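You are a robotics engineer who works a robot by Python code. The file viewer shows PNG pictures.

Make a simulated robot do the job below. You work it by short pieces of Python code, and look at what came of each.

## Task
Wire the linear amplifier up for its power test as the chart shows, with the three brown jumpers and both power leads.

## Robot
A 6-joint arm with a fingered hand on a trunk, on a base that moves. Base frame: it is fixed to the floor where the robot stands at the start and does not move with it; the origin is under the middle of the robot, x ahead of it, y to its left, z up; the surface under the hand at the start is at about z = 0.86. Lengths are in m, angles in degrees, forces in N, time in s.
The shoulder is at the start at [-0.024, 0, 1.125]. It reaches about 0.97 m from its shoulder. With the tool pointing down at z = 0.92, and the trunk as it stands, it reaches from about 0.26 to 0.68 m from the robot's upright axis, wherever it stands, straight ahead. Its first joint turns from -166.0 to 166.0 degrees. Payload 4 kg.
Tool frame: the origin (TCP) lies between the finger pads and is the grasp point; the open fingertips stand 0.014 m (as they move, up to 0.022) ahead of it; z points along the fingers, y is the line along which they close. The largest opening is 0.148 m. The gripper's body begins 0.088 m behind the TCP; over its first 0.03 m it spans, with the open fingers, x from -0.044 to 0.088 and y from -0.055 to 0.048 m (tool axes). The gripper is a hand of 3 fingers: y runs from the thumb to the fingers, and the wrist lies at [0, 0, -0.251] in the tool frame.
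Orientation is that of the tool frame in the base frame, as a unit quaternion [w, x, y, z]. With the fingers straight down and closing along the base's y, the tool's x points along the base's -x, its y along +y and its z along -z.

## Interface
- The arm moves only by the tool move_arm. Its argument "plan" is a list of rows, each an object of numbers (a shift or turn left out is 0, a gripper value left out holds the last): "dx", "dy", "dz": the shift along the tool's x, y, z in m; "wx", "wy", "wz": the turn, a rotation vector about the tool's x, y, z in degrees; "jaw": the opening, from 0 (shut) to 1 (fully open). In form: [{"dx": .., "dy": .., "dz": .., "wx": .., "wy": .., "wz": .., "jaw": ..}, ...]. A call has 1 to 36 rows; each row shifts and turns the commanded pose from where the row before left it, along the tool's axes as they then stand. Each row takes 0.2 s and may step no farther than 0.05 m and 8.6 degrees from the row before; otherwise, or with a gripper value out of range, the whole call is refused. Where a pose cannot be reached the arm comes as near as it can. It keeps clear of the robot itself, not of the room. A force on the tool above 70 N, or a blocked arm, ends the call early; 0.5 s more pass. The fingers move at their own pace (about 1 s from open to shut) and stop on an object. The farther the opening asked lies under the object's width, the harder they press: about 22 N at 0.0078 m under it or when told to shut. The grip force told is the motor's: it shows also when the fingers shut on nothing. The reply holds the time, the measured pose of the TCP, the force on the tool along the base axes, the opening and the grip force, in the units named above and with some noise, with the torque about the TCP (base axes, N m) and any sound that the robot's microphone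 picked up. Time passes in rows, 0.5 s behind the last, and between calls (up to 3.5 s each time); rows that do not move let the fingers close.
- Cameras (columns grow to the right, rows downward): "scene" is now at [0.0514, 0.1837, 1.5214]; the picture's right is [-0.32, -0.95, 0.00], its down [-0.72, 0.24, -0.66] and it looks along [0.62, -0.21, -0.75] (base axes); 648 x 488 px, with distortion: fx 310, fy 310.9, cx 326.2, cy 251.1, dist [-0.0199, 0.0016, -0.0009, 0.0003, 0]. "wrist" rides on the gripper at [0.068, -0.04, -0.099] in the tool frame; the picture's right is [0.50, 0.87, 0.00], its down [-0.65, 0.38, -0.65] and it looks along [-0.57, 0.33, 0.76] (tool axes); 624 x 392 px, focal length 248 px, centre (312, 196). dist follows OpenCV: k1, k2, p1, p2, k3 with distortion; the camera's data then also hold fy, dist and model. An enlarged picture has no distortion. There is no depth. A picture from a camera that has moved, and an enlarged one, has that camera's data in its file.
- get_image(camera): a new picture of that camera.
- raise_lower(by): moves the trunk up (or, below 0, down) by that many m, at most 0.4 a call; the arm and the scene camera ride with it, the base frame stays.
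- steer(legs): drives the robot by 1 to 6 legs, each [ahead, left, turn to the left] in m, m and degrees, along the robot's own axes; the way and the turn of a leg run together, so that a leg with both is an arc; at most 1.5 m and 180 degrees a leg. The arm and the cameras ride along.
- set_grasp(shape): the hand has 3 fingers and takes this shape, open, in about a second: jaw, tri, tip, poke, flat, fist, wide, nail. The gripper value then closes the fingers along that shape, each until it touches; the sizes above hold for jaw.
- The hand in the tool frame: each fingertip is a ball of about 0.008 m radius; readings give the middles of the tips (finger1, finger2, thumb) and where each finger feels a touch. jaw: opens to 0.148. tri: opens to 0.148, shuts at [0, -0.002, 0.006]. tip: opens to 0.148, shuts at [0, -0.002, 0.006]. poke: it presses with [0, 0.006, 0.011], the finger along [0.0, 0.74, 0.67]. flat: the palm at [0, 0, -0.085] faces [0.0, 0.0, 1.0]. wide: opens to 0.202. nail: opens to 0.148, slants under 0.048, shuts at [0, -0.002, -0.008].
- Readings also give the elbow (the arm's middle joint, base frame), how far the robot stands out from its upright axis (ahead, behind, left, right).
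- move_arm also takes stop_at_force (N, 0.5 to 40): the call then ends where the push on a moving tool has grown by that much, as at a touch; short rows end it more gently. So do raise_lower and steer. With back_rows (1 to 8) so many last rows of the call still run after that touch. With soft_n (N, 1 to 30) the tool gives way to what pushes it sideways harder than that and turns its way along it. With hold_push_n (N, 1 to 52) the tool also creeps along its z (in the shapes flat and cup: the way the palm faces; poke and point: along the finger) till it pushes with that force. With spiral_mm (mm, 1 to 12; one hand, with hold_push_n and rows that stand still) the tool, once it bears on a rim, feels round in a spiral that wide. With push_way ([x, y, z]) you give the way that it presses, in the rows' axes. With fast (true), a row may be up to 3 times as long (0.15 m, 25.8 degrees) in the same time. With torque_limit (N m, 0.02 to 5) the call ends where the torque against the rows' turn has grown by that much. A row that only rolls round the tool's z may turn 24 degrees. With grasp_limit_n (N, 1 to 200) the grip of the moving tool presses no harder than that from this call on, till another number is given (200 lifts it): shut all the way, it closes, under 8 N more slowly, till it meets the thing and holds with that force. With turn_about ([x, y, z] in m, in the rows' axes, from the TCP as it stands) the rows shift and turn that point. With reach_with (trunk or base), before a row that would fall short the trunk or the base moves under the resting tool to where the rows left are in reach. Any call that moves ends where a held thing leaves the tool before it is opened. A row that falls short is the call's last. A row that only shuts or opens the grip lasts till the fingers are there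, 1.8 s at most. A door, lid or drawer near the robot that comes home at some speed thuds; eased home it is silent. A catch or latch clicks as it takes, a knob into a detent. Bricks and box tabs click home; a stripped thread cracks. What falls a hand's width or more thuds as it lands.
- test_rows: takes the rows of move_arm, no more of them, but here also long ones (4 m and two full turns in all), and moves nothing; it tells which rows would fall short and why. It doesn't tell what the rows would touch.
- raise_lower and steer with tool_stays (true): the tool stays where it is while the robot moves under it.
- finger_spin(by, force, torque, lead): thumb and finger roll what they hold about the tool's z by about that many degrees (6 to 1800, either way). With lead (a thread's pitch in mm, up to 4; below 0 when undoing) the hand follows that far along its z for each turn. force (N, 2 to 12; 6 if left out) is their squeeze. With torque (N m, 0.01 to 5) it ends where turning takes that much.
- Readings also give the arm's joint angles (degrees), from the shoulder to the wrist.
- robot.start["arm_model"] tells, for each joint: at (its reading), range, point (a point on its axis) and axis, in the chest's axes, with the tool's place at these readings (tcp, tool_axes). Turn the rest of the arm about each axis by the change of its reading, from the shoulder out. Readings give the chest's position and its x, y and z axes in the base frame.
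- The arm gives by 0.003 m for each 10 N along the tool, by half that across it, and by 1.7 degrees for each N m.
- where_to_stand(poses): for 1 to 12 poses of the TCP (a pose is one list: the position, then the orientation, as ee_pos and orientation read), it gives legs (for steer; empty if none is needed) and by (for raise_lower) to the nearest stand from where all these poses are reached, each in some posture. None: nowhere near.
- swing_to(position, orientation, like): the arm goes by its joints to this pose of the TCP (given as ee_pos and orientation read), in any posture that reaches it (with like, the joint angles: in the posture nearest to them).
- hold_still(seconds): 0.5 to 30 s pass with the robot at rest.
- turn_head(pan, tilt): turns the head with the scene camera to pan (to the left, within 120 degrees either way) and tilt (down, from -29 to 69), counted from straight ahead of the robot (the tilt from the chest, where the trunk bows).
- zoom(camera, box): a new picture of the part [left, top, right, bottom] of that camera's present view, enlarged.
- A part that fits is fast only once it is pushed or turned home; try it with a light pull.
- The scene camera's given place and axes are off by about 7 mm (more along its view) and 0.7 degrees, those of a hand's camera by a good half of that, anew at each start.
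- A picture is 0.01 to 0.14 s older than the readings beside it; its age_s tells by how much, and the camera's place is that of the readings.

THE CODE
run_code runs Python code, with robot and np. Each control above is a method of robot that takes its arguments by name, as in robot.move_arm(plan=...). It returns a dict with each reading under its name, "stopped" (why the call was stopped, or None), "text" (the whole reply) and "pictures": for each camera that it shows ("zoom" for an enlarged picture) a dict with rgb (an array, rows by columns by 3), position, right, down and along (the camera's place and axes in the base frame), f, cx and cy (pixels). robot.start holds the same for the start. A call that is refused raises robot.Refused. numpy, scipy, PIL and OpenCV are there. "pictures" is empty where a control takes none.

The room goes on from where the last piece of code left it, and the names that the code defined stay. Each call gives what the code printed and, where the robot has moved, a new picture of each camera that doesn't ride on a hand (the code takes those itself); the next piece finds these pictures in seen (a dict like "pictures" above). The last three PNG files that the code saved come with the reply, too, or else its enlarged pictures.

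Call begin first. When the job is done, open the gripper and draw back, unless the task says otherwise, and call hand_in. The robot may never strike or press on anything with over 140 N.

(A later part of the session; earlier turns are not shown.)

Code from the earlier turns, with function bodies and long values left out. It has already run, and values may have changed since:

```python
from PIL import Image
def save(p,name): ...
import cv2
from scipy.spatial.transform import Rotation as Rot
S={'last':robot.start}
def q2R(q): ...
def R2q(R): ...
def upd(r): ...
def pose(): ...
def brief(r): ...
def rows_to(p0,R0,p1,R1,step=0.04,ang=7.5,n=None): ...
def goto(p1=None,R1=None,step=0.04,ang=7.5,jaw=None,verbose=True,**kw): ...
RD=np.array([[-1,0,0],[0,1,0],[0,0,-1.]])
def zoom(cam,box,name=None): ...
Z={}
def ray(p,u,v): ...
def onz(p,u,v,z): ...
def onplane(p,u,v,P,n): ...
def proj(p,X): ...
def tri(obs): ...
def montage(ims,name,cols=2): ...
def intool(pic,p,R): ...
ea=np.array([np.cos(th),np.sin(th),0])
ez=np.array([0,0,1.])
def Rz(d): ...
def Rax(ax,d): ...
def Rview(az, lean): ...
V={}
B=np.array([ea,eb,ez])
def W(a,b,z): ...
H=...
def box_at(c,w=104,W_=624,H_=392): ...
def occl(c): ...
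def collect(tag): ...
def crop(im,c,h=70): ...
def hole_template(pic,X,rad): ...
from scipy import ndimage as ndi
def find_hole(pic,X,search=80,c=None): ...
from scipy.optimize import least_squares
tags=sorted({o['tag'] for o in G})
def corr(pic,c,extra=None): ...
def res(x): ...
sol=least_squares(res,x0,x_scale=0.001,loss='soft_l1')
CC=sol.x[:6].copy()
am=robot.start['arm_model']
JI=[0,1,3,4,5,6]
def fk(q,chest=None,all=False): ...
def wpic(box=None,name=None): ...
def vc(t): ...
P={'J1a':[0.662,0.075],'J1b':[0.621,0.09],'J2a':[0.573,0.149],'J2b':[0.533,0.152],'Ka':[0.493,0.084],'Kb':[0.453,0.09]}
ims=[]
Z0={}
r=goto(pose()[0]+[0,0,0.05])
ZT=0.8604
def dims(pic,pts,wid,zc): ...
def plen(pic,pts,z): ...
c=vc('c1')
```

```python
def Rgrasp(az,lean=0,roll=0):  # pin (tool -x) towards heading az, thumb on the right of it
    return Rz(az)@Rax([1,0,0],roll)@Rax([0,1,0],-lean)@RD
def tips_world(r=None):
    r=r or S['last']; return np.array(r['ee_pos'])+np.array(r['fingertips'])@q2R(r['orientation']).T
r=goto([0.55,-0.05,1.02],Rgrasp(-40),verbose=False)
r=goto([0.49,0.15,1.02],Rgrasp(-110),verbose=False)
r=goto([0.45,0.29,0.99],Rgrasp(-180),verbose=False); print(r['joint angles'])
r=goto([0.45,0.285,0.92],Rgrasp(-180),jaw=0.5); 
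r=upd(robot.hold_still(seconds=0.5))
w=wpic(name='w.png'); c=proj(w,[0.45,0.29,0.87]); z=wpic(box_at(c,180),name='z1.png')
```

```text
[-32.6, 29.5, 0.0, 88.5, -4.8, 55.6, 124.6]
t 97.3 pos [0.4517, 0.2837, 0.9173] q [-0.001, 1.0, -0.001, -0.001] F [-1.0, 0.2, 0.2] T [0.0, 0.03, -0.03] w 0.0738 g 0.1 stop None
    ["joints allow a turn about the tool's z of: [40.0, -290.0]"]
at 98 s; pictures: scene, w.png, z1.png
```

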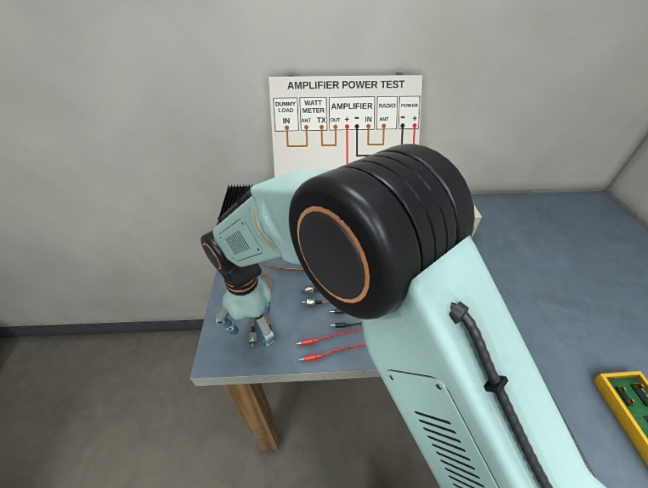

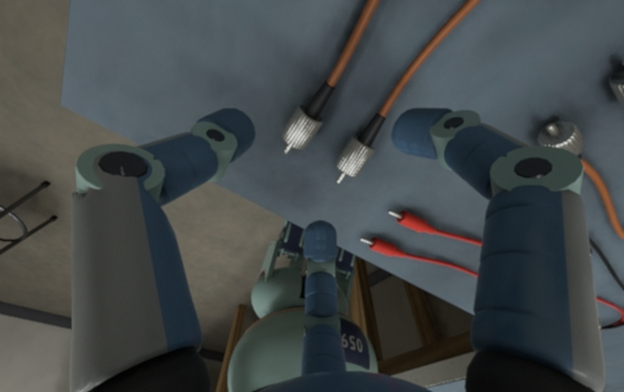

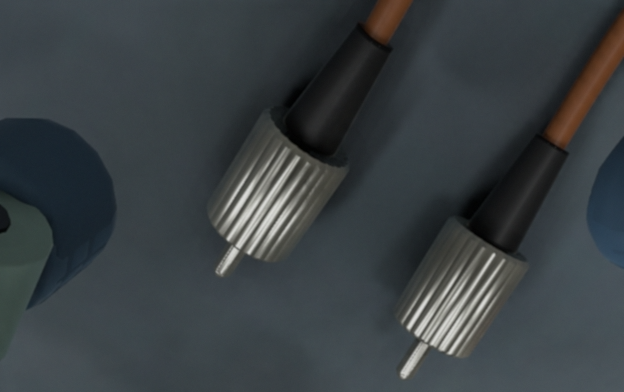

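```python
MOD={'J':dict(pin=0.011,pr=0.0017,L=0.023,R=0.0095,bl=0.019,b0=0.0049,b1=0.0033),
     'B':dict(pin=0.013,pr=0.002,L=0.025,R=0.0065,bl=0.013,b0=0.0047,b1=0.0033)}
def segs(m): return [(0,m['pin']-0.001,m['pr'],m['pr']),(-m['L'],0,m['R'],m['R']),(-m['L']-m['bl'],-m['L'],m['b1'],m['b0'])]
def projn(p,X):
    d=np.atleast_2d(X)-p['position']; z=d@p['along']
    return np.stack([p['f']*(d@p['right'])/z+p['cx'],p.get('fy',p['f'])*(d@p['down'])/z+p['cy']],1)
def inside(m,O,u,X,eps=0.0003):
    d=X-O; s=d@u; r=np.linalg.norm(d-s[...,None]*u,axis=-1); ins=np.zeros(s.shape,bool)
    for s0,s1,r0,r1 in segs(m): ins|=(s>s0+eps)&(s<s1-eps)&(r<r0+(r1-r0)*(s-s0)/(s1-s0)-eps)
    return ins
def outline_params(m):
    P=[]
    for s0,s1,r0,r1 in segs(m):
        for t in np.linspace(0.1,0.9,9):
            for sg in (1,-1): P.append((0,s0+t*(s1-s0),r0+t*(r1-r0),sg))
    for a in np.linspace(0,2*np.pi,28,endpoint=False):
        P.append((1,0,m['R']-0.0004,a)); P.append((1,-m['L'],m['R']-0.0004,a))
    for a in np.linspace(0,2*np.pi,14,endpoint=False): P.append((1,-m['L']-m['bl'],m['b1'],a))
    for a in np.linspace(-0.8,0.8,5): P.append((2,m['pin']-m['pr'],m['pr'],a))
    return np.array(P)
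def outline(pic,m,O,u,P,dlt=0):
    c=pic['position']-O; cs=c@u; cp=c-cs*u; D=np.linalg.norm(cp); e1=cp/D; e2=np.cross(u,e1)
    ty,s,r,a=P.T; X=np.zeros((len(P),3))
    k=ty==0; ph=np.arccos(r[k]/D)*a[k]; X[k]=O+(s[k]+dlt*0.001)[:,None]*u+r[k,None]*(np.cos(ph)[:,None]*e1+np.sin(ph)[:,None]*e2)
    k=ty==1; ph=a[k]+dlt*0.05; X[k]=O+s[k,None]*u+r[k,None]*(np.cos(ph)[:,None]*e1+np.sin(ph)[:,None]*e2)
    k=ty==2; ph=a[k]+dlt*0.05; v=c/np.linalg.norm(c); f=np.cross(v,e2); f*=np.sign(f@u); X[k]=O+s[k,None]*u+r[k,None]*(np.cos(ph)[:,None]*f+np.sin(ph)[:,None]*e2)
    return X
def visible(pic,m,O,u,X):
    v=pic['position']-X; v/=np.linalg.norm(v,axis=1)[:,None]
    T=np.linspace(0.0005,0.05,100); return ~inside(m,O,u,X[:,None]+T[None,:,None]*v[:,None]).any(1)
def dirv(az,el): az,el=np.radians([az,el]); return np.array([np.cos(el)*np.cos(az),np.cos(el)*np.sin(az),np.sin(el)])
def azel(u): return np.degrees([np.arctan2(u[1],u[0]),np.arcsin(u[2]/np.linalg.norm(u))])
def drawplug(pic,m,O,u,im=None,col=(0,255,0)):
    im=pic['rgb'].copy() if im is None else im
    P=outline_params(m); X=outline(pic,m,O,u,P); vis=visible(pic,m,O,u,X)
    for x in projn(pic,X[vis]): cv2.circle(im,(int(round(x[0]*8)),int(round(x[1]*8))),8,col,-1,cv2.LINE_AA,3)
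    return im
def fitplug(pics,m,O,u,prior=None,rng=(10,6,4,3),mask=None):
    P=outline_params(m); x=np.concatenate([O*1000,azel(u)])
    for R_ in rng:
        O=x[:3]/1000;u=dirv(*x[3:]); data=[]
        for pic in pics:
            g=ndi.gaussian_filter(pic['rgb'].astype(float),(1,1,0))
            X=outline(pic,m,O,u,P); vis=visible(pic,m,O,u,X)
            a=projn(pic,X); t=projn(pic,outline(pic,m,O,u,P,1))-a; t/=np.linalg.norm(t,axis=1)[:,None]+1e-9; n=np.stack([-t[:,1],t[:,0]],1)
            vis&=(a[:,0]>3)&(a[:,0]<g.shape[1]-4)&(a[:,1]>3)&(a[:,1]<g.shape[0]-4)
            if pic.get('occ') is not None: vis&=~pic['occ'](X)
            s=np.arange(-R_,R_+.01,0.25); tg=[];ww=[]
            for ai,ni,ti in zip(a[vis],n[vis],t[vis]):
                v=np.mean([[ndi.map_coordinates(g[:,:,c],[ai[1]+s*ni[1]+o*ti[1],ai[0]+s*ni[0]+o*ti[0]],order=1,mode='nearest') for c in range(3)] for o in (-2,0,2)],0)
                d=np.linalg.norm(np.gradient(v,axis=1),axis=0)*4; sc=np.minimum(d,12+0.1*d)*np.exp(-0.5*(s/R_/0.9)**2); j=sc.argmax(); tg.append(ai+s[j]*ni); ww.append(min(1,d[j]/8))
            data.append((pic,P[vis],n[vis],np.array(tg),np.array(ww)))
        def f(x):
            O=x[:3]/1000;u=dirv(*x[3:])
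            out=[((projn(pic,outline(pic,m,O,u,Pv))-tg)*n).sum(1)*ww/1.5 for pic,Pv,n,tg,ww in data]
            if prior: out.append(prior(O,u))
            return np.concatenate(out)
        so=least_squares(f,x,loss='soft_l1',f_scale=0.8); x=so.x
    return x[:3]/1000,dirv(*x[3:]),float(np.median(np.abs(so.fun))*1.5)
def ontable(m): return lambda O,u: np.array([((O-0.5*m['L']*u)[2]-ZT-m['R'])/0.0001,azel(u)[1]/0.5])
def from2(pic,m,tip,end):
    A=onz(pic,*tip,ZT+m['R']); E=onz(pic,*end,ZT+m['R']); u=(A-E)/np.linalg.norm(A-E); return A-u*m['pin'],u,np.linalg.norm(A-E)
PL={}
im=z['rgb'].copy()
for k,(tip,end) in {'J3a':((219,275),(377,34)),'J3b':((402,377),(554,143))}.items():
    O,u,L=from2(z,MOD['J'],tip,end); print(O,azel(u),L)
    O2,u2,e=fitplug([z],MOD['J'],O,u); print(' free',O2,azel(u2),e)
    O,u,e=fitplug([z],MOD['J'],O,u,ontable(MOD['J'])); print(' table',O,azel(u),e); PL[k]=(O,u); drawplug(z,MOD['J'],O,u,im)
Image.fromarray(cv2.resize(im,None,fx=2,fy=2)).save('z1.png')
def settle(): return upd(robot.hold_still(seconds=0.5))
def fine(p1,R1,tol=0.0005,n=2,**kw):
    r=goto(p1,R1,verbose=False,**kw)
    if r['stopped']: brief(r); return r
    for i in range(n+1):
        r=settle(); p,R=pose()
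        if i==n or (np.linalg.norm(p-p1)<tol and np.degrees(Rot.from_matrix(R.T@R1).magnitude())<0.4): break
        r=goto(p1,R1,verbose=False)
    return r
```

```text
[0.4373 0.2969 0.8699] [177.2794   0.    ] 0.053311117591323724
 free [0.4355 0.2961 0.8647] [177.2765  -0.9493] 0.659378321629
 table [0.4377 0.297  0.8694] [177.6174  -1.9663] 0.9830858919916361
[0.4343 0.2535 0.8699] [-174.1188    0.    ] 0.056747385803628356
 free [0.4321 0.2518 0.8657] [-174.4213   -1.2792] 0.26897646410788817
 table [0.4343 0.2535 0.8695] [-173.638   -1.961] 0.6332024543835537
at 98 s; pictures: z1.png
```

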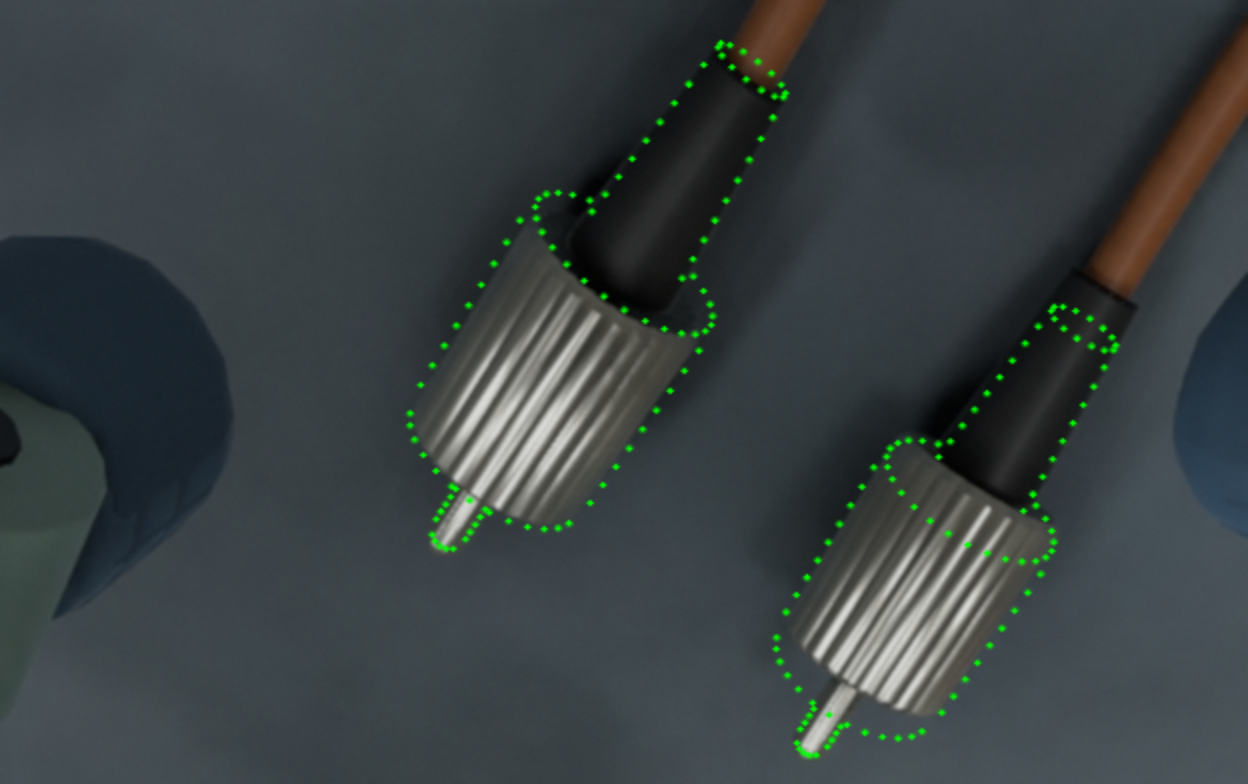

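```python
pics=[z]
for pp,RR in [([0.45,0.31,0.925],Rgrasp(-130)),([0.44,0.285,0.925],Rgrasp(-100))]:
    fine(np.array(pp),RR,n=0); w=wpic(); c=proj(w,[0.45,0.277,0.87]); pics.append(wpic(box_at(c,150)))
def fitdims(pics,m,O,u,names,prior=None,rng=(8,5,3,3)):
    m=dict(m); x=np.concatenate([O*1000,azel(u),[m[k]*1000 for k in names],np.zeros(2*len(pics))]); nn=5+len(names)
    def un(x):
        mm=dict(m); mm.update({k:v/1000 for k,v in zip(names,x[5:nn])}); return x[:3]/1000,dirv(*x[3:5]),mm,x[nn:].reshape(-1,2)
    for R_ in rng:
        O,u,mm,sh=un(x); P=outline_params(mm); data=[]
        for pic,s_ in zip(pics,sh):
            g=ndi.gaussian_filter(pic['rgb'].astype(float),(1,1,0))
            X=outline(pic,mm,O,u,P); vis=visible(pic,mm,O,u,X)
            a=projn(pic,X); t=projn(pic,outline(pic,mm,O,u,P,1))-a; a=a+s_; t/=np.linalg.norm(t,axis=1)[:,None]+1e-9; n=np.stack([-t[:,1],t[:,0]],1)
            s=np.arange(-R_,R_+.01,0.25); tg=[];ww=[]
            for ai,ni,ti in zip(a[vis],n[vis],t[vis]):
                v=np.mean([[ndi.map_coordinates(g[:,:,c],[ai[1]+s*ni[1]+o*ti[1],ai[0]+s*ni[0]+o*ti[0]],order=1,mode='nearest') for c in range(3)] for o in (-2,0,2)],0)
                d=np.linalg.norm(np.gradient(v,axis=1),axis=0)*4; sc=np.minimum(d,12+0.1*d)*np.exp(-0.5*(s/R_/0.9)**2); j=sc.argmax(); tg.append(ai+s[j]*ni); ww.append(min(1,d[j]/8))
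            data.append((pic,vis,n[vis],np.array(tg),np.array(ww)))
        def f(x):
            O,u,mm,sh=un(x); P=outline_params(mm)
            out=[((projn(pic,outline(pic,mm,O,u,P[vis]))+s_-tg)*n).sum(1)*ww/1.5 for (pic,vis,n,tg,ww),s_ in zip(data,sh)]
            out.append(sh.ravel()/4)
            if prior: out.append(prior(O,u,mm))
            return np.concatenate(out)
        so=least_squares(f,x,loss='soft_l1',f_scale=0.8); x=so.x
    return un(x)+(float(np.median(np.abs(so.fun))*1.5),)
O,u=PL['J3a']
O,u,mm,sh,e=fitdims(pics,MOD['J'],O,u,['pin','pr','L','R','bl','b0','b1'],prior=lambda O,u,m:np.array([((O-0.5*m['L']*u)[2]-ZT-m['R'])/0.0002]),rng=(12,8,5,3,3))
print(O,azel(u),{k:round(v*1000,2) for k,v in mm.items()},sh,e)
montage([drawplug(dict(p,cx=p['cx']+s[0],cy=p['cy']+s[1]),mm,O,u) for p,s in zip(pics,sh)],'m1.png')
```

```text
[0.4371 0.2975 0.8694] [177.3489   0.5212] {'pin': np.float64(10.47), 'pr': np.float64(0.62), 'L': np.float64(21.91), 'R': np.float64(8.94), 'bl': np.float64(19.95), 'b0': np.float64(5.55), 'b1': np.float64(3.32)} [[ 3.6526 -0.1524]
 [-0.7276 -0.9798]
 [ 2.3691  0.3558]] 0.3116336555160918
at 102 s; pictures: scene, m1.png
```

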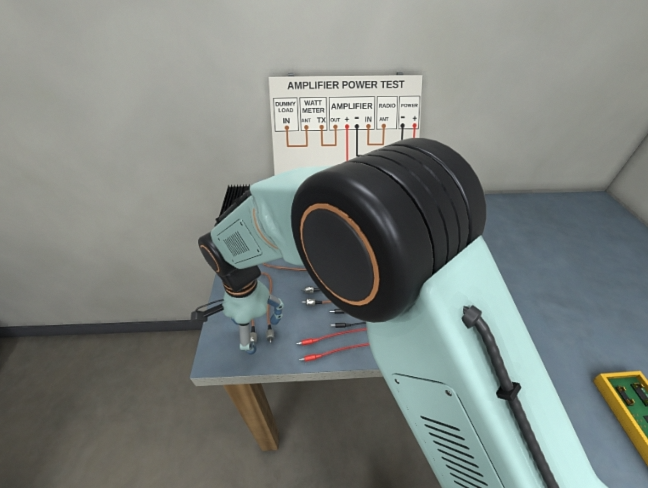

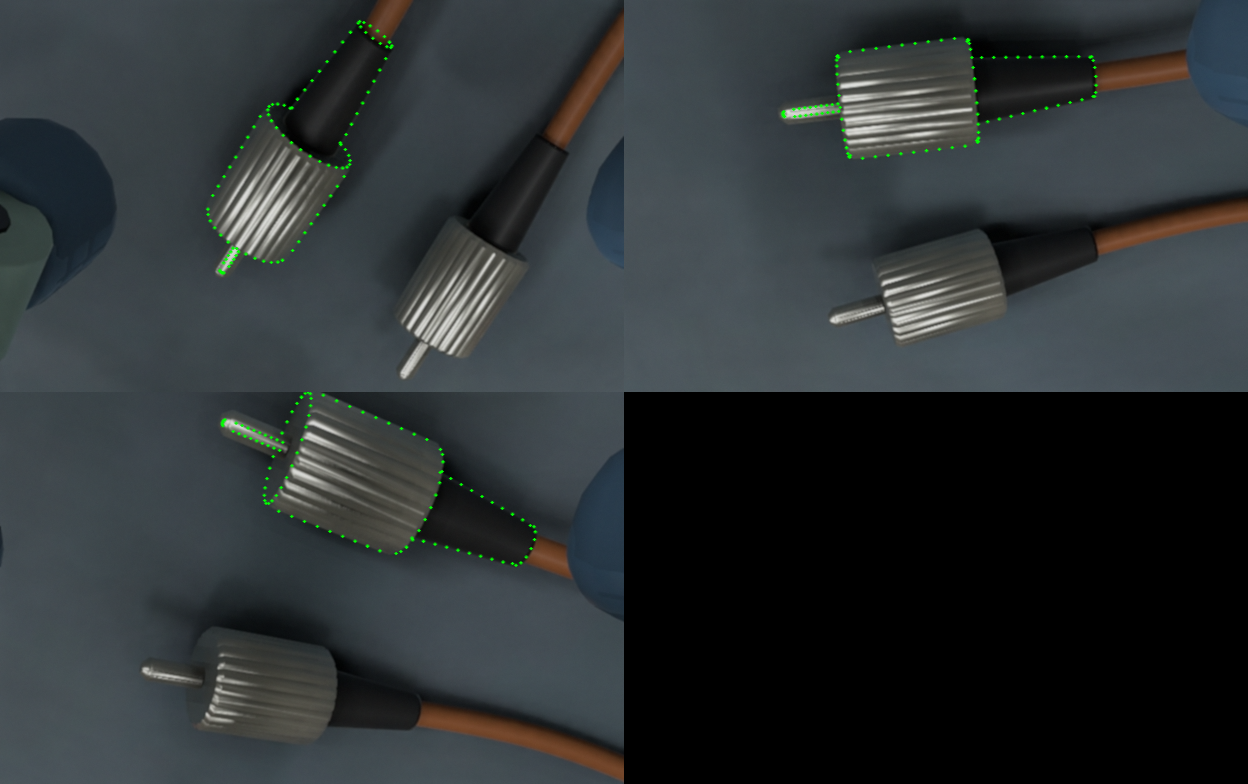

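```python
MOD['J']=dict(pin=0.011,pr=0.0018,L=0.022,R=0.009,bl=0.020,b0=0.0055,b1=0.0033)
PL['J3a']=(O,u)
def tipsplug(O,u,r=None):
    T=tips_world(r)-O; l=np.cross(ez,u); l/=np.linalg.norm(l); v=np.cross(u,l)
    return np.round(np.stack([T@u,T@l,T@v],1)*1000,1)
def touch(r): return [l for l in r['text'].split('\n') if l.startswith('touch')]
az=azel(u)[0]-360; Rg=Rgrasp(az)
C=O-0.012*u; tcp=C+Rg@np.array([0,0.008,0]); tcp[2]=ZT+0.0165
goto(tcp+[0,0,0.04],Rg,jaw=0.3,verbose=False)
fine(tcp+[0,0,0.02],Rg)
print(tipsplug(O,u))
r=goto(tcp,Rg,step=0.003,stop_at_force=3); r=settle(); print(tipsplug(O,u),touch(r))
ims=[wpic([200,70,420,208])['rgb']]
for j in (0.22,0.16,0.1,0.0):
    r=upd(robot.move_arm(plan=[{'jaw':j},{},{}],grasp_limit_n=8)); print(j,r['width'],r['grip_force'],r['contact_force'],r['fingertips'],touch(r)); print(tipsplug(O,u))
    ims.append(wpic([200,70,420,208])['rgb'])
montage(ims,'m1.png')
```

```text
[[-36.7  24.9  21.2]
 [ 15.7  25.1  20.7]
 [-10.7 -19.7  21.1]]
t 109.9 pos [0.4494, 0.2901, 0.8771] q [0.0, 1.0, -0.023, 0.001] F [0.6, 0.5, -0.5] T [0.02, -0.03, -0.01] w 0.0445 g 0.0 stop None
    ["joints allow a turn about the tool's z of: [40.0, -300.0]"]
[[-38.5  21.6   2.3]
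 [ 13.8  21.8   1.8]
 [-12.5 -23.    2.2]] []
0.22 0.0322 0.1 [0.1, -0.1, 0.7] [[0.0209, 0.0119, 0.0058], [-0.0203, 0.0124, 0.0063], [-0.0007, -0.0241, 0.0065]] []
[[-33.6  18.7   2.6]
 [  7.5  19.2   1.5]
 [-12.  -17.3   1.6]]
0.16 0.026 6.8 [-0.6, 0.4, 0.4] [[0.0148, 0.008, 0.0039], [-0.0144, 0.0095, 0.0039], [0.0005, -0.0187, 0.0052]] ['touch: [[0.0105, 0.0038, 0.0056], [-0.0112, 0.0044, 0.0049], [-0.0004, -0.0122, 0.0062]]']
[[-27.5  14.8   4.5]
 [  1.7  16.3   4.1]
 [-13.2 -11.9   3. ]]
0.1 0.0263 7.4 [-0.5, -0.4, 0.8] [[0.015, 0.0084, 0.0035], [-0.0154, 0.0084, 0.0047], [-0.0004, -0.0181, 0.0051]] ['touch: [[0.0109, 0.0044, 0.0054], [-0.011, 0.0036, 0.0044], [-0.0001, -0.0133, 0.0059]]']
[[-27.7  15.2   4.9]
 [  2.7  15.2   3.3]
 [-12.3 -11.3   3.1]]
0.0 0.0263 7.8 [0.1, 0.2, 0.3] [[0.015, 0.0084, 0.0035], [-0.0154, 0.0084, 0.0047], [-0.0004, -0.0181, 0.0051]] ['touch: [[0.0096, 0.0044, 0.0046], [-0.0112, 0.0039, 0.005], [0.0002, -0.0134, 0.0067]]']
[[-27.7  15.2   4.9]
 [  2.7  15.2   3.3]
 [-12.3 -11.3   3.1]]
at 115 s; pictures: scene, m1.png
```

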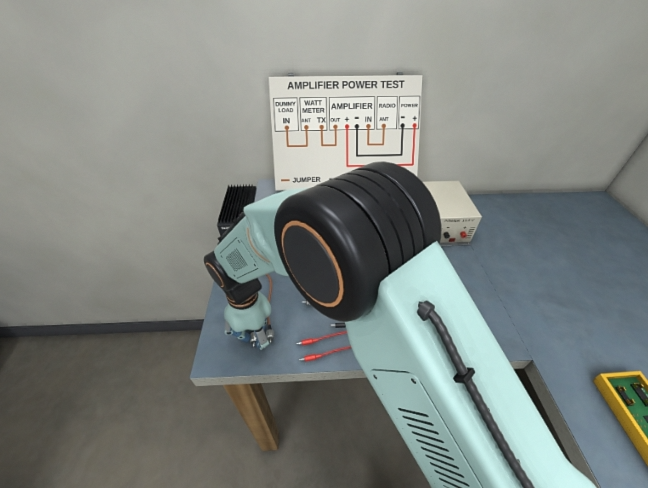

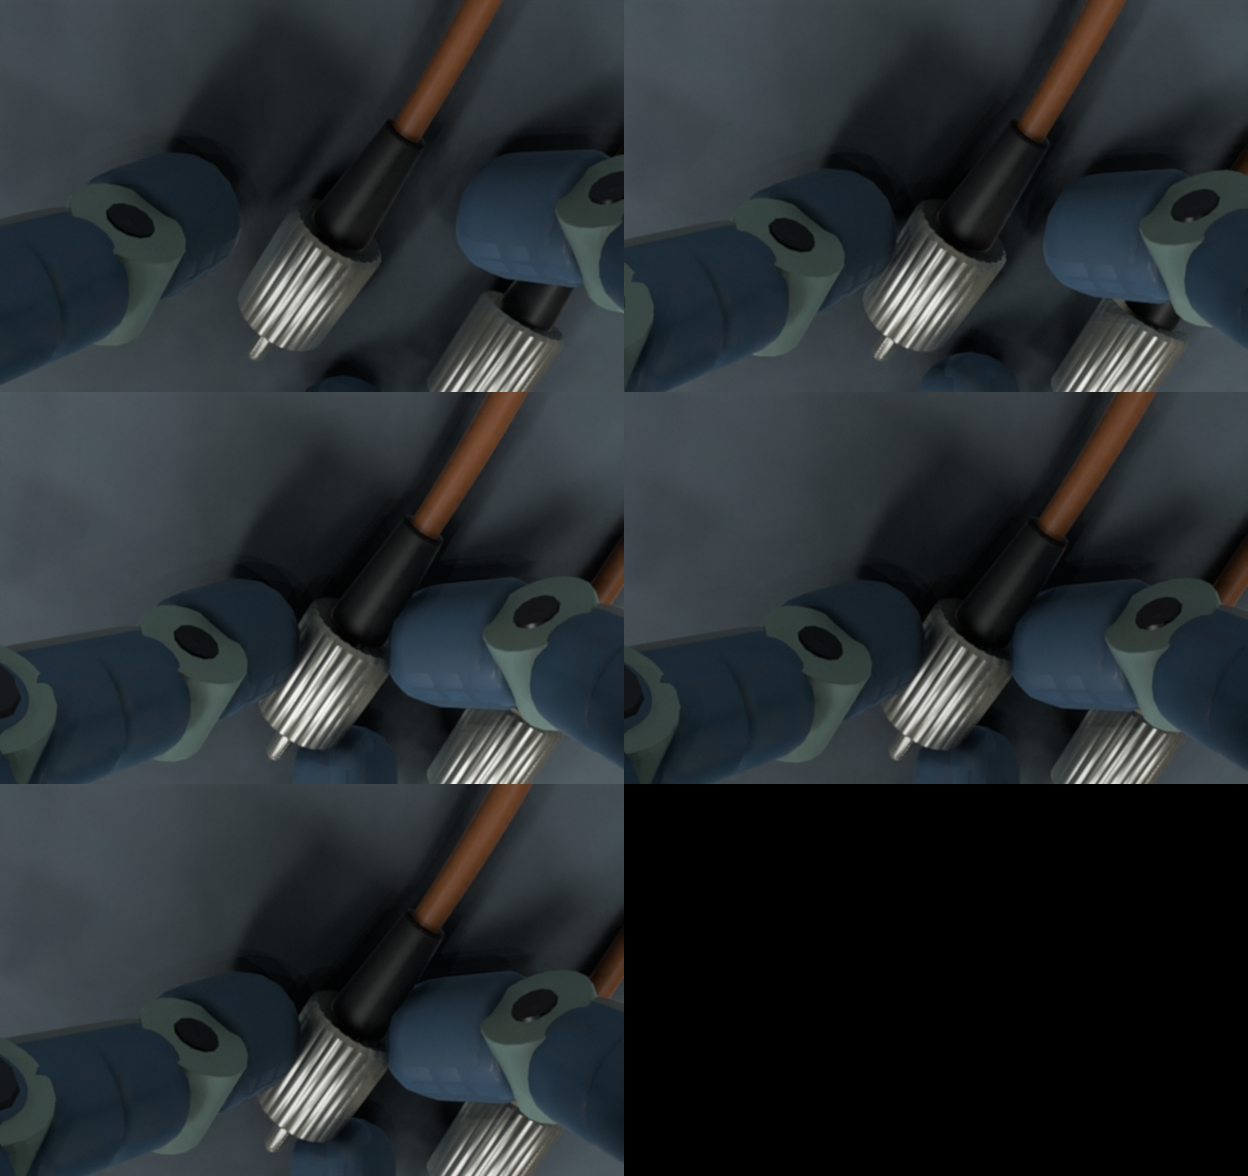

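```python
r=settle(); z=wpic([230,100,400,207]); p,R=pose()
O2,u2,e=fitplug([z],MOD['J'],O+R@np.array([0,0.003,0]),u,rng=(14,8,5,3)); print(R.T@(O2-p),R.T@u2,e,O2)
im=drawplug(z,MOD['J'],O2,u2)
for t in tips_world():
    c=proj(z,t); d=(t-z['position'])@z['along']; cv2.circle(im,(int(c[0]),int(c[1])),int(0.008*z['f']/d),(255,0,0),1); cv2.circle(im,(int(c[0]),int(c[1])),2,(255,0,0),-1)
print(r['touch'] if 'touch' in r else touch(r))
Image.fromarray(cv2.resize(im,None,fx=2,fy=2)).save('z1.png')
sc=robot.get_image(camera='scene')['pictures']['scene']; c=proj(sc,p); zoom('scene',box_at(c,108,648,488),'z2.png');
```

```text
[-0.0119 -0.0037  0.0079] [-0.9983 -0.     -0.0586] 0.3561185688740368 [0.4378 0.2944 0.8695]
[[0.0101, 0.0054, 0.0051], [-0.0116, 0.0042, 0.0045], [0.0, -0.0126, 0.0062]]
at 115 s; pictures: scene, z1.png, z2.png
```

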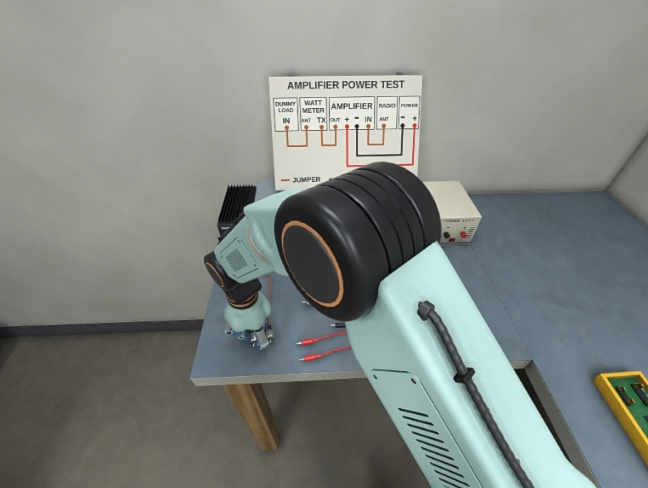

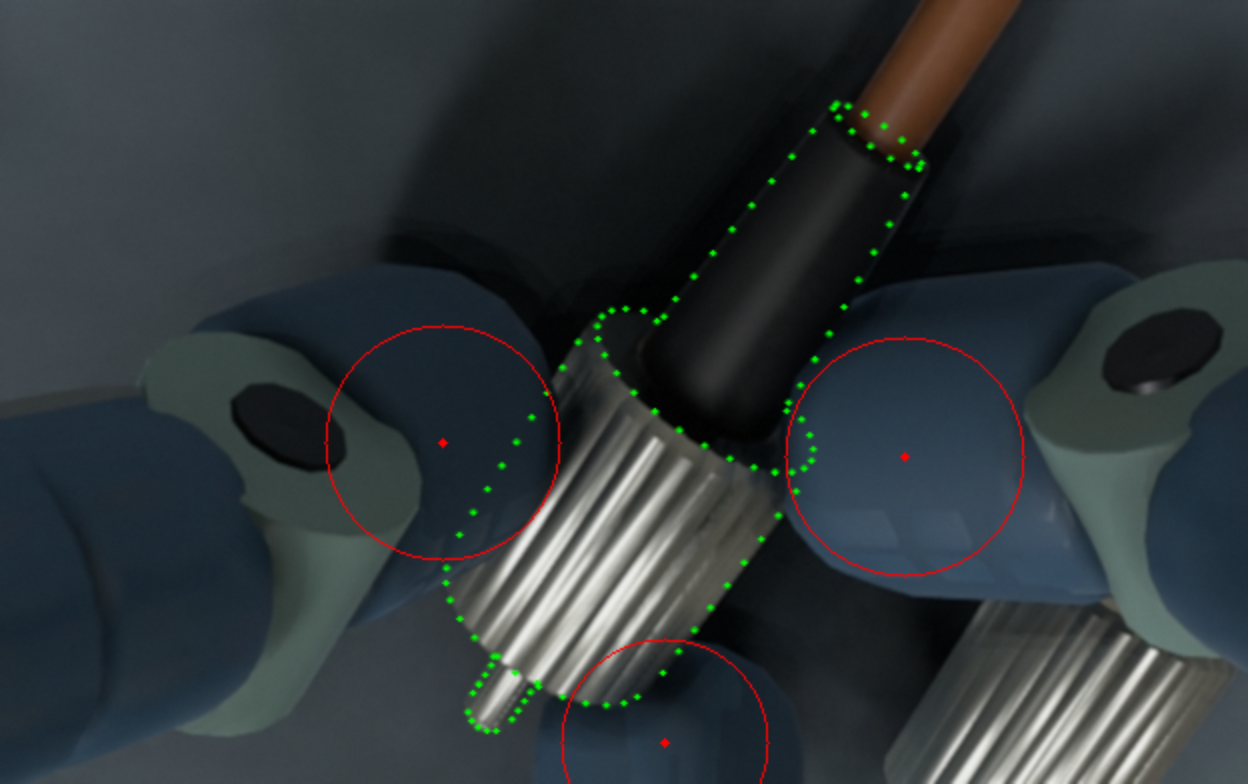

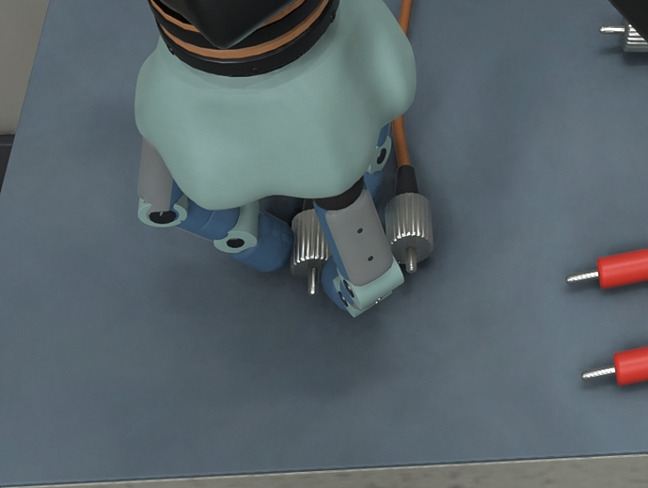

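```python
r=upd(robot.move_arm(plan=[{'jaw':0.27}])); 
r=goto(pose()[0]+[0,0,0.14],step=0.02)
r=goto([0.48,0.15,1.08],Rgrasp(-100),verbose=False); r=settle()
CH={0:(np.array(r['chest position']),np.array(r['chest axes']).T)}
for i in range(2):
    r=upd(robot.raise_lower(by=-0.08,tool_stays=True)); r=settle(); print(r['text'])
    CH[i+1]=(np.array(r['chest position']),np.array(r['chest axes']).T)
```

```text
t 118.3 pos [0.4503, 0.2883, 1.0174] q [-0.001, 1.0, -0.023, 0.002] F [-0.1, -0.2, 0.5] T [-0.02, 0.0, -0.02] w 0.0395 g 0.1 stop None
    ["joints allow a turn about the tool's z of: [40.0, -300.0]"]
t: 124.1
ee_pos: [0.4804, 0.1518, 1.079]
orientation: [-0.003, 0.766, 0.643, -0.001]
contact_force: [0.8, 0.2, -0.3]
mean force: [0.07, 0.3, -0.07]
wrist_torque: [0.0, 0.01, -0.01]
width: 0.0395
grip_force: 0.1
shape: jaw
fingertips: [[0.0237, 0.0143, 0.0062], [-0.0243, 0.0147, 0.0057], [0.0005, -0.0277, 0.0066]]
joint angles: [-18.2, 15.4, 0.0, 77.0, -3.1, 77.9, 28.7]
elbow: [0.1506, 0.0443, 1.3648]
trunk travel left (down, up): [-0.195, 0.122]
robot x, y, heading: [-0.0015, 0.0, 0.3]
stands out: [0.531, 0.31, 0.348, 0.26]
chest position: [-0.0669, 0.0005, 1.0499]
chest axes: [[0.9836, 0.0, -0.1806], [0.0, 1.0, 0.0], [0.1806, 0.0, 0.9836]]
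head pan, tilt: [-10.1, 44.9]
t: 126.5
ee_pos: [0.4803, 0.1516, 1.0794]
orientation: [-0.003, 0.766, 0.643, -0.001]
contact_force: [-0.4, -0.1, -0.6]
mean force: [-0.11, -0.2, 0.18]
wrist_torque: [-0.01, 0.02, 0.01]
width: 0.0395
grip_force: 0.1
shape: jaw
fingertips: [[0.0237, 0.0143, 0.0062], [-0.0243, 0.0147, 0.0057], [0.0005, -0.0277, 0.0066]]
joint angles: [-19.4, 13.3, 0.0, 64.7, -3.8, 90.8, 29.1]
elbow: [0.1534, 0.0394, 1.2887]
trunk travel left (down, up): [-0.115, 0.202]
robot x, y, heading: [-0.0015, 0.0, 0.3]
stands out: [0.531, 0.317, 0.348, 0.26]
chest position: [-0.0633, 0.0001, 0.972]
chest axes: [[0.9778, 0.0, -0.2095], [0.0, 1.0, 0.0], [0.2095, 0.0, 0.9778]]
head pan, tilt: [-10.1, 44.9]
at 126 s; pictures: scene
```

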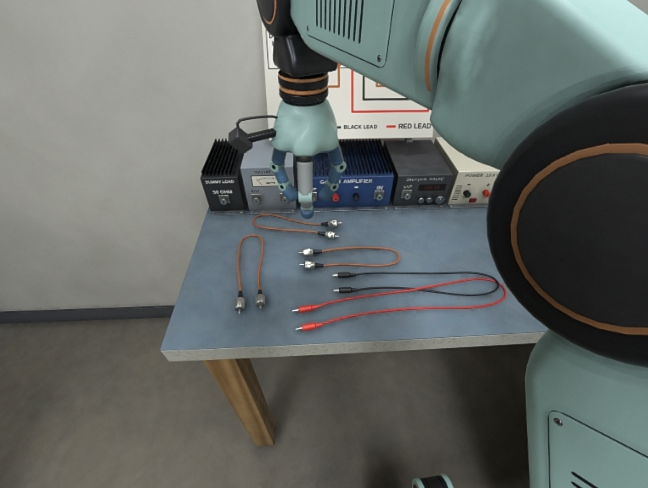

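```python
RNG=np.array(am['range'])
def ik(p,R,q0,chest=None):
    q=np.array(q0,float)
    def f(x):
        q[JI]=x; pp,RR=fk(q,chest); return np.concatenate([(pp-p)*1000,np.degrees(Rot.from_matrix(RR.T@R).as_rotvec())*3,(x-np.array(q0)[JI])*1e-4])
    so=least_squares(f,q[JI].copy()); q[JI]=so.x
    return q.copy(),float(np.linalg.norm(so.fun[:6]))
TOP={'T':90,'F1':-150,'F2':-30}
def Rc(az,beta=50,top='T',roll=0,el=0): # plug heading az; tool z is beta below the plug's axis; 'top' finger above the plug
    return Rz(az)@Rax([0,1,0],-el)@Rax([1,0,0],roll)@Rax([0,1,0],-(90-beta))@Rz(TOP[top])@RD
def guess(p,az,top):
    j1=-np.degrees(np.arctan2(p[1],p[0]+0.03)); return [j1,30,0,70,0,50,(-90-j1-(az+TOP[top])+180)%360-180]
for ci in (1,2):
    print('chest',ci)
    for top in ('T','F1'):
        for k in ('DL','WA','AO','AM','RA','PP'):
            p=H[k]-0.01*ea; q,e=ik(p,Rc(-7.2,50,top),guess(p,-7.2,top),CH[ci]); print(top,k,np.round(q[JI]),round(e,1))
        for k,(p,az) in dict(J1a=([0.652,0.07,0.88],-100),J1b=([0.61,0.085,0.88],-110),J2b=([0.525,0.147,0.88],82),J3a=([0.45,0.295,0.88],177),Kb=([0.448,0.085,0.88],83),Rb=([0.375,0.17,0.88],92)).items():
            q,e=ik(np.array(p),Rc(az,50,top),guess(p,az,top),CH[ci]); print(top,k,np.round(q[JI]),round(e,1))
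```

```text
chest 1
T DL [ -31.   59.   37.  -39.   47. -123.] 0.0
T WA [ -25.   47.   61.  -44.   35. -118.] 0.0
T AO [ -13.   37.   81.  -47.   20. -120.] 0.0
T AM [  -2.   32.   88.  -36.   11. -138.] 0.0
T RA [ 11.  32.  90.  28.   9. 151.] 0.0
T PP [ 32.  40.  76.  52.  25. 116.] 0.0
T J1a [-18.  72.  12. -39. 100. -65.] 17.1
T J1b [-19.  72.  12. -36. 108. -56.] 10.6
T J2b [ 1. 31. 96. 54. 52. 59.] 0.0
T J3a [-24.  61.  35.  14. 109.  29.] 0.0
T Kb [  9.  24. 111.  56.  53.  46.] 0.0
T Rb [ -1.  19. 121.  59.  48.  41.] 0.0
F1 DL [-31.  59.  37. -39.  47. 117.] 0.0
F1 WA [-25.  47.  61. -44.  35. 122.] 0.0
F1 AO [-13.  37.  81. -47.  20. 120.] 0.0
F1 AM [ -2.  32.  88. -36.  11. 102.] 0.0
F1 RA [11. 32. 90. 28.  9. 31.] 0.0
F1 PP [32. 40. 76. 52. 25. -4.] 0.0
F1 J1a [-18.  72.  12. -39. 100. 175.] 17.1
F1 J1b [-19.  72.  12. -36. 108. 184.] 10.6
F1 J2b [  1.  31.  96.  54.  52. -61.] 0.0
F1 J3a [-24.  61.  35.  14. 109. -91.] 0.0
F1 Kb [  9.  24. 111.  56.  53. -74.] 0.0
F1 Rb [ -1.  19. 121.  59.  48. -79.] 0.0
chest 2
T DL [ -32.   54.   32.  -36.   55. -130.] 0.0
T WA [ -26.   40.   57.  -39.   42. -126.] 0.0
T AO [ -14.   29.   78.  -36.   28. -133.] 0.0
T AM [  -3.   24.   86.  -21.   19. -153.] 0.0
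T RA [ 12.  23.  88.  16.  18. 163.] 0.0
T PP [ 33.  33.  74.  43.  32. 127.] 0.0
T J1a [-19.  64.  12. -41. 104. -69.] 19.7
T J1b [-20.  64.  12. -38. 113. -59.] 13.3
T J2b [ 1. 22. 94. 49. 58. 67.] 0.0
T J3a [-25.  55.  32.  15. 117.  32.] 0.0
T Kb [ 10.  14. 109.  51.  60.  55.] 0.0
T Rb [ -1.   7. 120.  51.  55.  54.] 0.0
F1 DL [-32.  54.  32. -36.  55. 110.] 0.0
F1 WA [-26.  40.  57. -39.  42. 114.] 0.0
F1 AO [-14.  29.  78. -36.  28. 107.] 0.0
F1 AM [ -3.  24.  86. -21.  19.  87.] 0.0
F1 RA [12. 23. 88. 16. 18. 43.] 0.0
F1 PP [33. 33. 74. 43. 32.  7.] 0.0
F1 J1a [-19.  64.  12. -41. 104. 171.] 19.7
F1 J1b [-20.  64.  12. -38. 113. 181.] 13.3
F1 J2b [  1.  22.  94.  49.  58. -53.] 0.0
F1 J3a [-25.  55.  31.  15. 117. -88.] 0.0
F1 Kb [ 10.  14. 109.  51.  60. -65.] 0.0
F1 Rb [ -1.   7. 120.  51.  55. -66.] 0.0
at 126 s; pictures: none, as the robot has not moved
```

```python
DT={'T':np.array([0,-1.,0]),'F1':np.array([0.866,0.5,0]),'F2':np.array([-0.866,0.5,0])}
def check_path(p1,R1,n=None,show=True):
    p0,R0=pose(); q=np.array(S['last']['joint angles'],float); rv=Rot.from_matrix(R0.T@R1).as_rotvec(); Q=[]
    n=n or max(3,int(max(np.linalg.norm(p1-p0)/0.03,np.degrees(np.linalg.norm(rv))/8)))
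    for t in np.linspace(0,1,n+1)[1:]:
        q,e=ik(p0+t*(p1-p0),R0@Rot.from_rotvec(rv*t).as_matrix(),q); Q.append(np.append(q[JI],e))
    Q=np.array(Q); ok=(Q[:,:6]>RNG[JI,0]+3).all() and (Q[:,:6]<RNG[JI,1]-3).all() and Q[:,6].max()<1 and np.abs(Q[:,4]).min()>8
    if show or not ok: print('path ok' if ok else 'PATH BAD','min',np.round(Q.min(0)),'max',np.round(Q.max(0)),'end',np.round(Q[-1]))
    return ok
def go(p1,R1=None,**kw):
    p1=np.array(p1,float); R1=pose()[1] if R1 is None else R1
    assert check_path(p1,R1,show=False)
    kw.setdefault('verbose',False); r=goto(p1,R1,**kw)
    if r['stopped']: brief(r)
    return r
def grasp_pose(O,u,kind,top,beta=53,s=None,rho=0.022,h=0.0100):
    az,el=azel(u); R=Rc(az,beta,top)
    s=s if s is not None else (-0.018 if kind=='J' else -0.019)
    M=O+(s-0.001)*u; M[2]=ZT+h
    return M-R@(-0.5*rho*DT[top]+np.array([0,0,0.006])),R
O,u,L=from2(Z0['J2a'],MOD['J'],(400,218),(189,194)); O,u,e=fitplug([Z0['J2a']],MOD['J'],O,u,lambda O,u:np.array([((O-0.011*u)[2]-ZT-0.009)/0.0005])); print(O,azel(u),e); PL['J2a']=(O,u)
O,u,L=from2(Z0['J2b'],MOD['J'],(411,220),(178,189)); O,u,e=fitplug([Z0['J2b']],MOD['J'],O,u,lambda O,u:np.array([((O-0.011*u)[2]-ZT-0.009)/0.0005])); print(O,azel(u),e); PL['J2b']=(O,u)
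pg,Rg=grasp_pose(*PL['J2a'],'J','F1'); print(pg)
go([0.52,0.12,1.03],Rc(azel(PL['J2a'][1])[0],80,'F1'))
go(pg-Rg[:,2]*0.06+[0,0,0.01],Rg,jaw=0.5); r=fine(pg-Rg[:,2]*0.035+[0,0,0.005],Rg); print(r['joint angles'])
w=wpic(name='w.png'); z=wpic(box_at(proj(w,PL['J2a'][0]-0.015*PL['J2a'][1]),170))
im=drawplug(z,MOD['J'],*PL['J2a']); drawplug(z,MOD['J'],*PL['J2b'],im); Image.fromarray(im).save('z1.png')
```

```text
[0.5669 0.1549 0.8684] [83.7151  2.0106] 0.28665237271748406
[0.5266 0.1578 0.87  ] [83.5736  6.1104] 0.4556741740436304
[0.5654 0.1412 0.8818]
[3.1, 25.1, 0.0, 80.2, 41.5, 66.7, -45.2]
at 132 s; pictures: scene, w.png, z1.png
```

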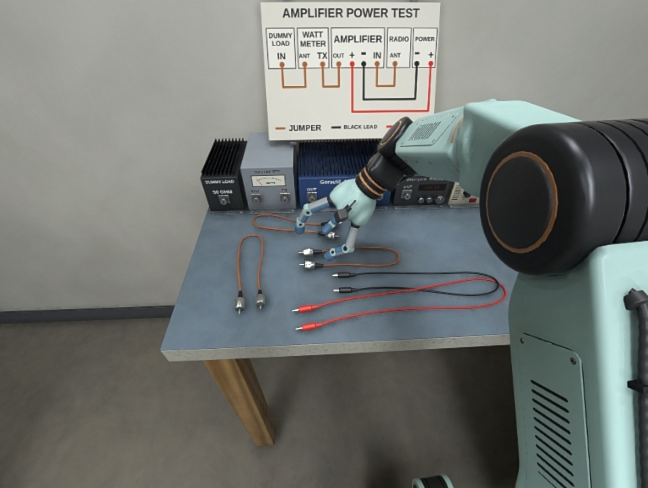

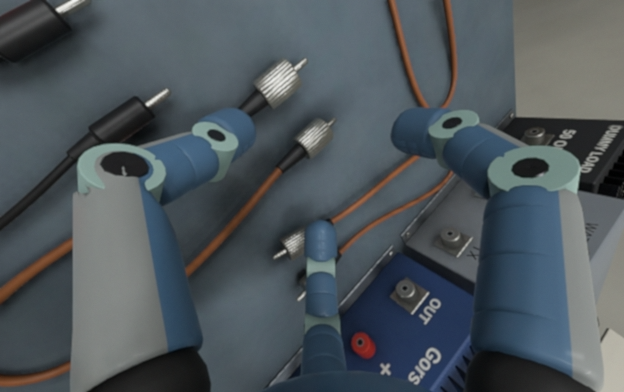

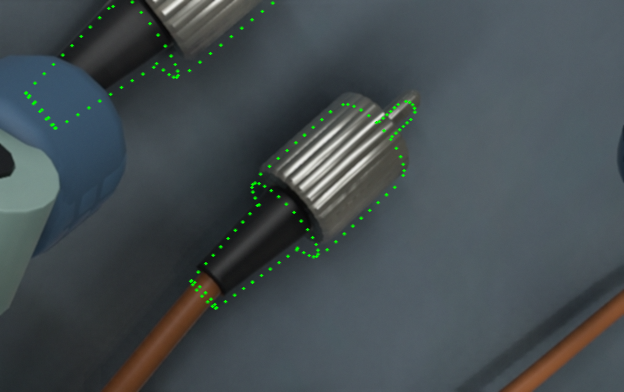

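```python
def softtable(m,sd=0.0006):
    def f(O,u):
        el=np.arcsin(u[2]); s=-m['L'] if el>0 else 0
        return np.array([((O+s*u)[2]-m['R']*np.cos(el)-ZT)/sd])
    return f
def finger_occ(r=None,rad=0.0105):
    r=r or S['last']; p=np.array(r['ee_pos']); R=q2R(r['orientation']); pts=[]
    for t in r['fingertips']:
        t=np.array(t); rho=np.hypot(t[0],t[1]); d=np.array([t[0],t[1],0])/rho
        ch=[t+[0,0,0.001],d*(rho+0.015)+[0,0,t[2]-0.017],d*(0.052+0.45*(rho-0.02))+[0,0,-0.041]]
        for a,b in zip(ch[:-1],ch[1:]): pts+=[a+(b-a)*s for s in np.linspace(0,1,7)]
    return p+np.array(pts)@R.T,rad
def addocc(pic):
    F,rad=finger_occ(); c=pic['position']
    def occ(X):
        v=X-c; L=np.linalg.norm(v,axis=1); v=v/L[:,None]; t=np.minimum(v@(F-c).T,L[:,None])
        d=np.linalg.norm(c+t[:,:,None]*v[:,None]-F[None],axis=2); return (d<rad).any(1)
    pic['occ']=occ; return pic
def show(pic,kind,O,u,name='z1.png',sc=1.5):
    Image.fromarray(cv2.resize(drawplug(pic,MOD[kind],O,u),None,fx=sc,fy=sc)).save(name)
addocc(z)
O,u,e=fitplug([z],MOD['J'],*PL['J2a'],softtable(MOD['J']),rng=(16,12,8,5,3)); print(O,azel(u),e); PL['J2a']=(O,u); show(z,'J',O,u)
pg,Rg=grasp_pose(O,u,'J','F1',rho=0.023)
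r=upd(robot.move_arm(plan=[{'jaw':0.2}]))
r=fine(pg-Rg[:,2]*0.022,Rg); print(tipsplug(O,u))
r=goto(pg,Rg,step=0.002,stop_at_force=3); r=settle(); brief(r); print(tipsplug(O,u))
z=addocc(wpic([225,85,405,198],'z2.png'))
sc=robot.get_image(camera='scene')['pictures']['scene']; c=proj(sc,pg); zoom('scene',box_at(c,108,648,488),'z3.png');
```

```text
[0.5667 0.1575 0.8675] [83.2839  1.4983] 0.2781987951810809
[[ -4.3  -0.1  40.9]
 [-31.1 -20.2  21.4]
 [-32.   19.8  21.8]]
t 139.3 pos [0.5656, 0.1443, 0.8819] q [-0.143, 0.518, 0.794, 0.283] F [0.2, 0.0, -0.3] T [-0.02, -0.03, 0.03] w 0.0294 g 0.1 stop None
    ["joints allow a turn about the tool's z of: [210.0, -120.0]"]
t 139.8 pos [0.5656, 0.1443, 0.8819] q [-0.143, 0.518, 0.794, 0.283] F [-0.1, 0.2, 1.6] T [0.0, 0.01, -0.01] w 0.0294 g 0.1 stop None
    ['mean force: [-0.39, -0.56, 0.14]', 'touch: [-, -, [-0.0058, -0.0248, 0.0148]]']
[[  9.   -0.6  22.8]
 [-17.6 -21.1   3.4]
 [-19.   18.9   3.7]]
at 140 s; pictures: scene, z1.png, z2.png, z3.png
```

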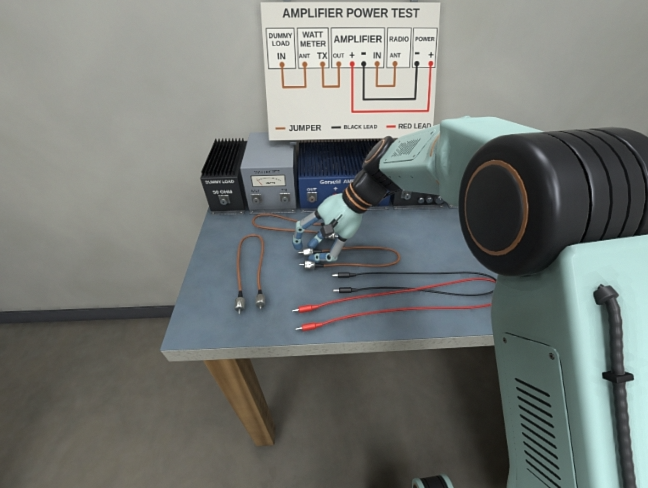

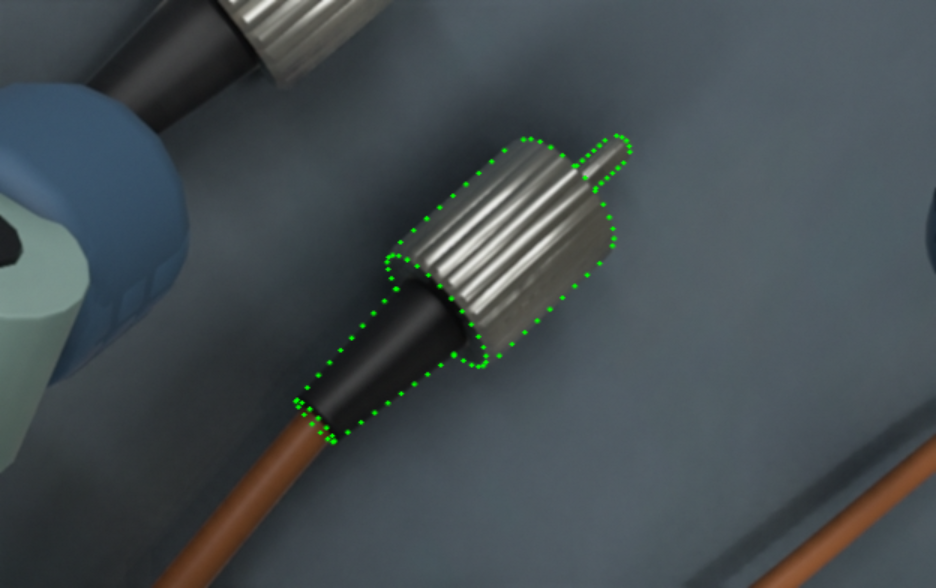

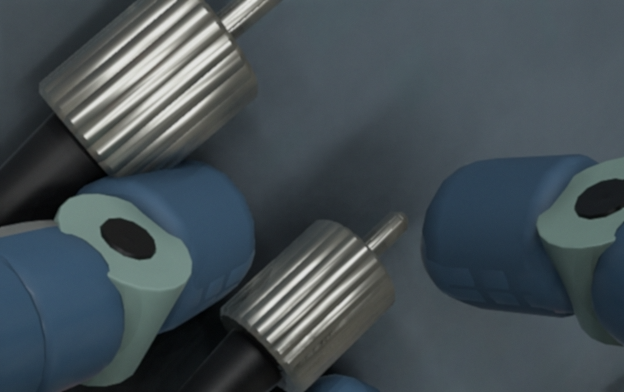

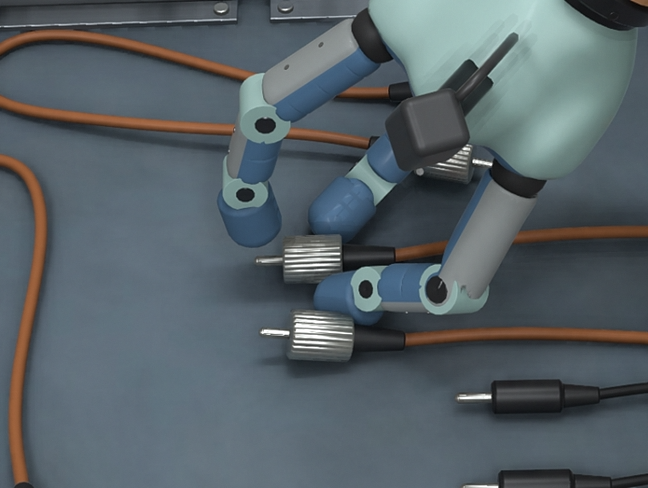

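```python
def wrow(dp,**kw):
    d=pose()[1].T@np.array(dp,float); return dict(dx=float(d[0]),dy=float(d[1]),dz=float(d[2]),**kw)
def state(O,u):
    r=settle(); print('w',r['width'],'g',r['grip_force'],[l for l in r['text'].split('\n') if l.startswith(('mean','touch'))]); print(tipsplug(O,u).tolist()); return r
r=upd(robot.move_arm(plan=[wrow([0,0,-0.001],jaw=0.15),wrow([0,0,-0.001],jaw=0.1),{'jaw':0}],grasp_limit_n=8)); state(O,u)
z1=addocc(wpic([225,105,405,218]))
O1,u1,e=fitplug([z1],MOD['J'],O,u,rng=(14,8,5,3)); print(O1,azel(u1),e); print(tipsplug(O1,u1).tolist())
r=upd(robot.move_arm(plan=[{'jaw':0},{},{}],grasp_limit_n=15)); state(O,u)
z2=addocc(wpic([225,105,405,218]))
O2,u2,e=fitplug([z2],MOD['J'],O1,u1,rng=(14,8,5,3)); print(O2,azel(u2),e); print(tipsplug(O2,u2).tolist())
montage([drawplug(z1,MOD['J'],O1,u1),drawplug(z2,MOD['J'],O2,u2)],'m1.png')
zoom('scene',box_at(c,108,648,488),'z3.png');
```

```text
w 0.0205 g 8.5 ['mean force: [0.17, -0.21, 2.26]', 'touch: [[0.0063, 0.0039, 0.0105], [-0.0109, 0.0027, 0.0054], [-0.0029, -0.0118, 0.0054]]']
[[-2.4, -0.4, 17.0], [-16.4, -13.6, 4.2], [-16.8, 14.4, 3.4]]
[0.5648 0.1586 0.8689] [84.8238  1.4686] 0.31130462050764957
[[-3.3, -2.3, 15.5], [-17.6, -15.1, 2.8], [-17.3, 12.9, 1.9]]
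w 0.0206 g 14.9 ['mean force: [-0.33, 0.82, 3.0]', 'touch: [[0.0076, 0.0035, 0.0099], [-0.0102, 0.003, 0.0045], [-0.0035, -0.012, 0.0057]]']
[[-2.0, -0.4, 16.9], [-15.7, -13.1, 4.9], [-17.3, 14.4, 3.5]]
[0.5647 0.1584 0.8689] [84.5377  1.4209] 0.20279651271621235
[[-2.7, -2.3, 15.5], [-16.7, -14.7, 3.4], [-17.7, 12.8, 2.0]]
at 143 s; pictures: scene, m1.png, z3.png
```

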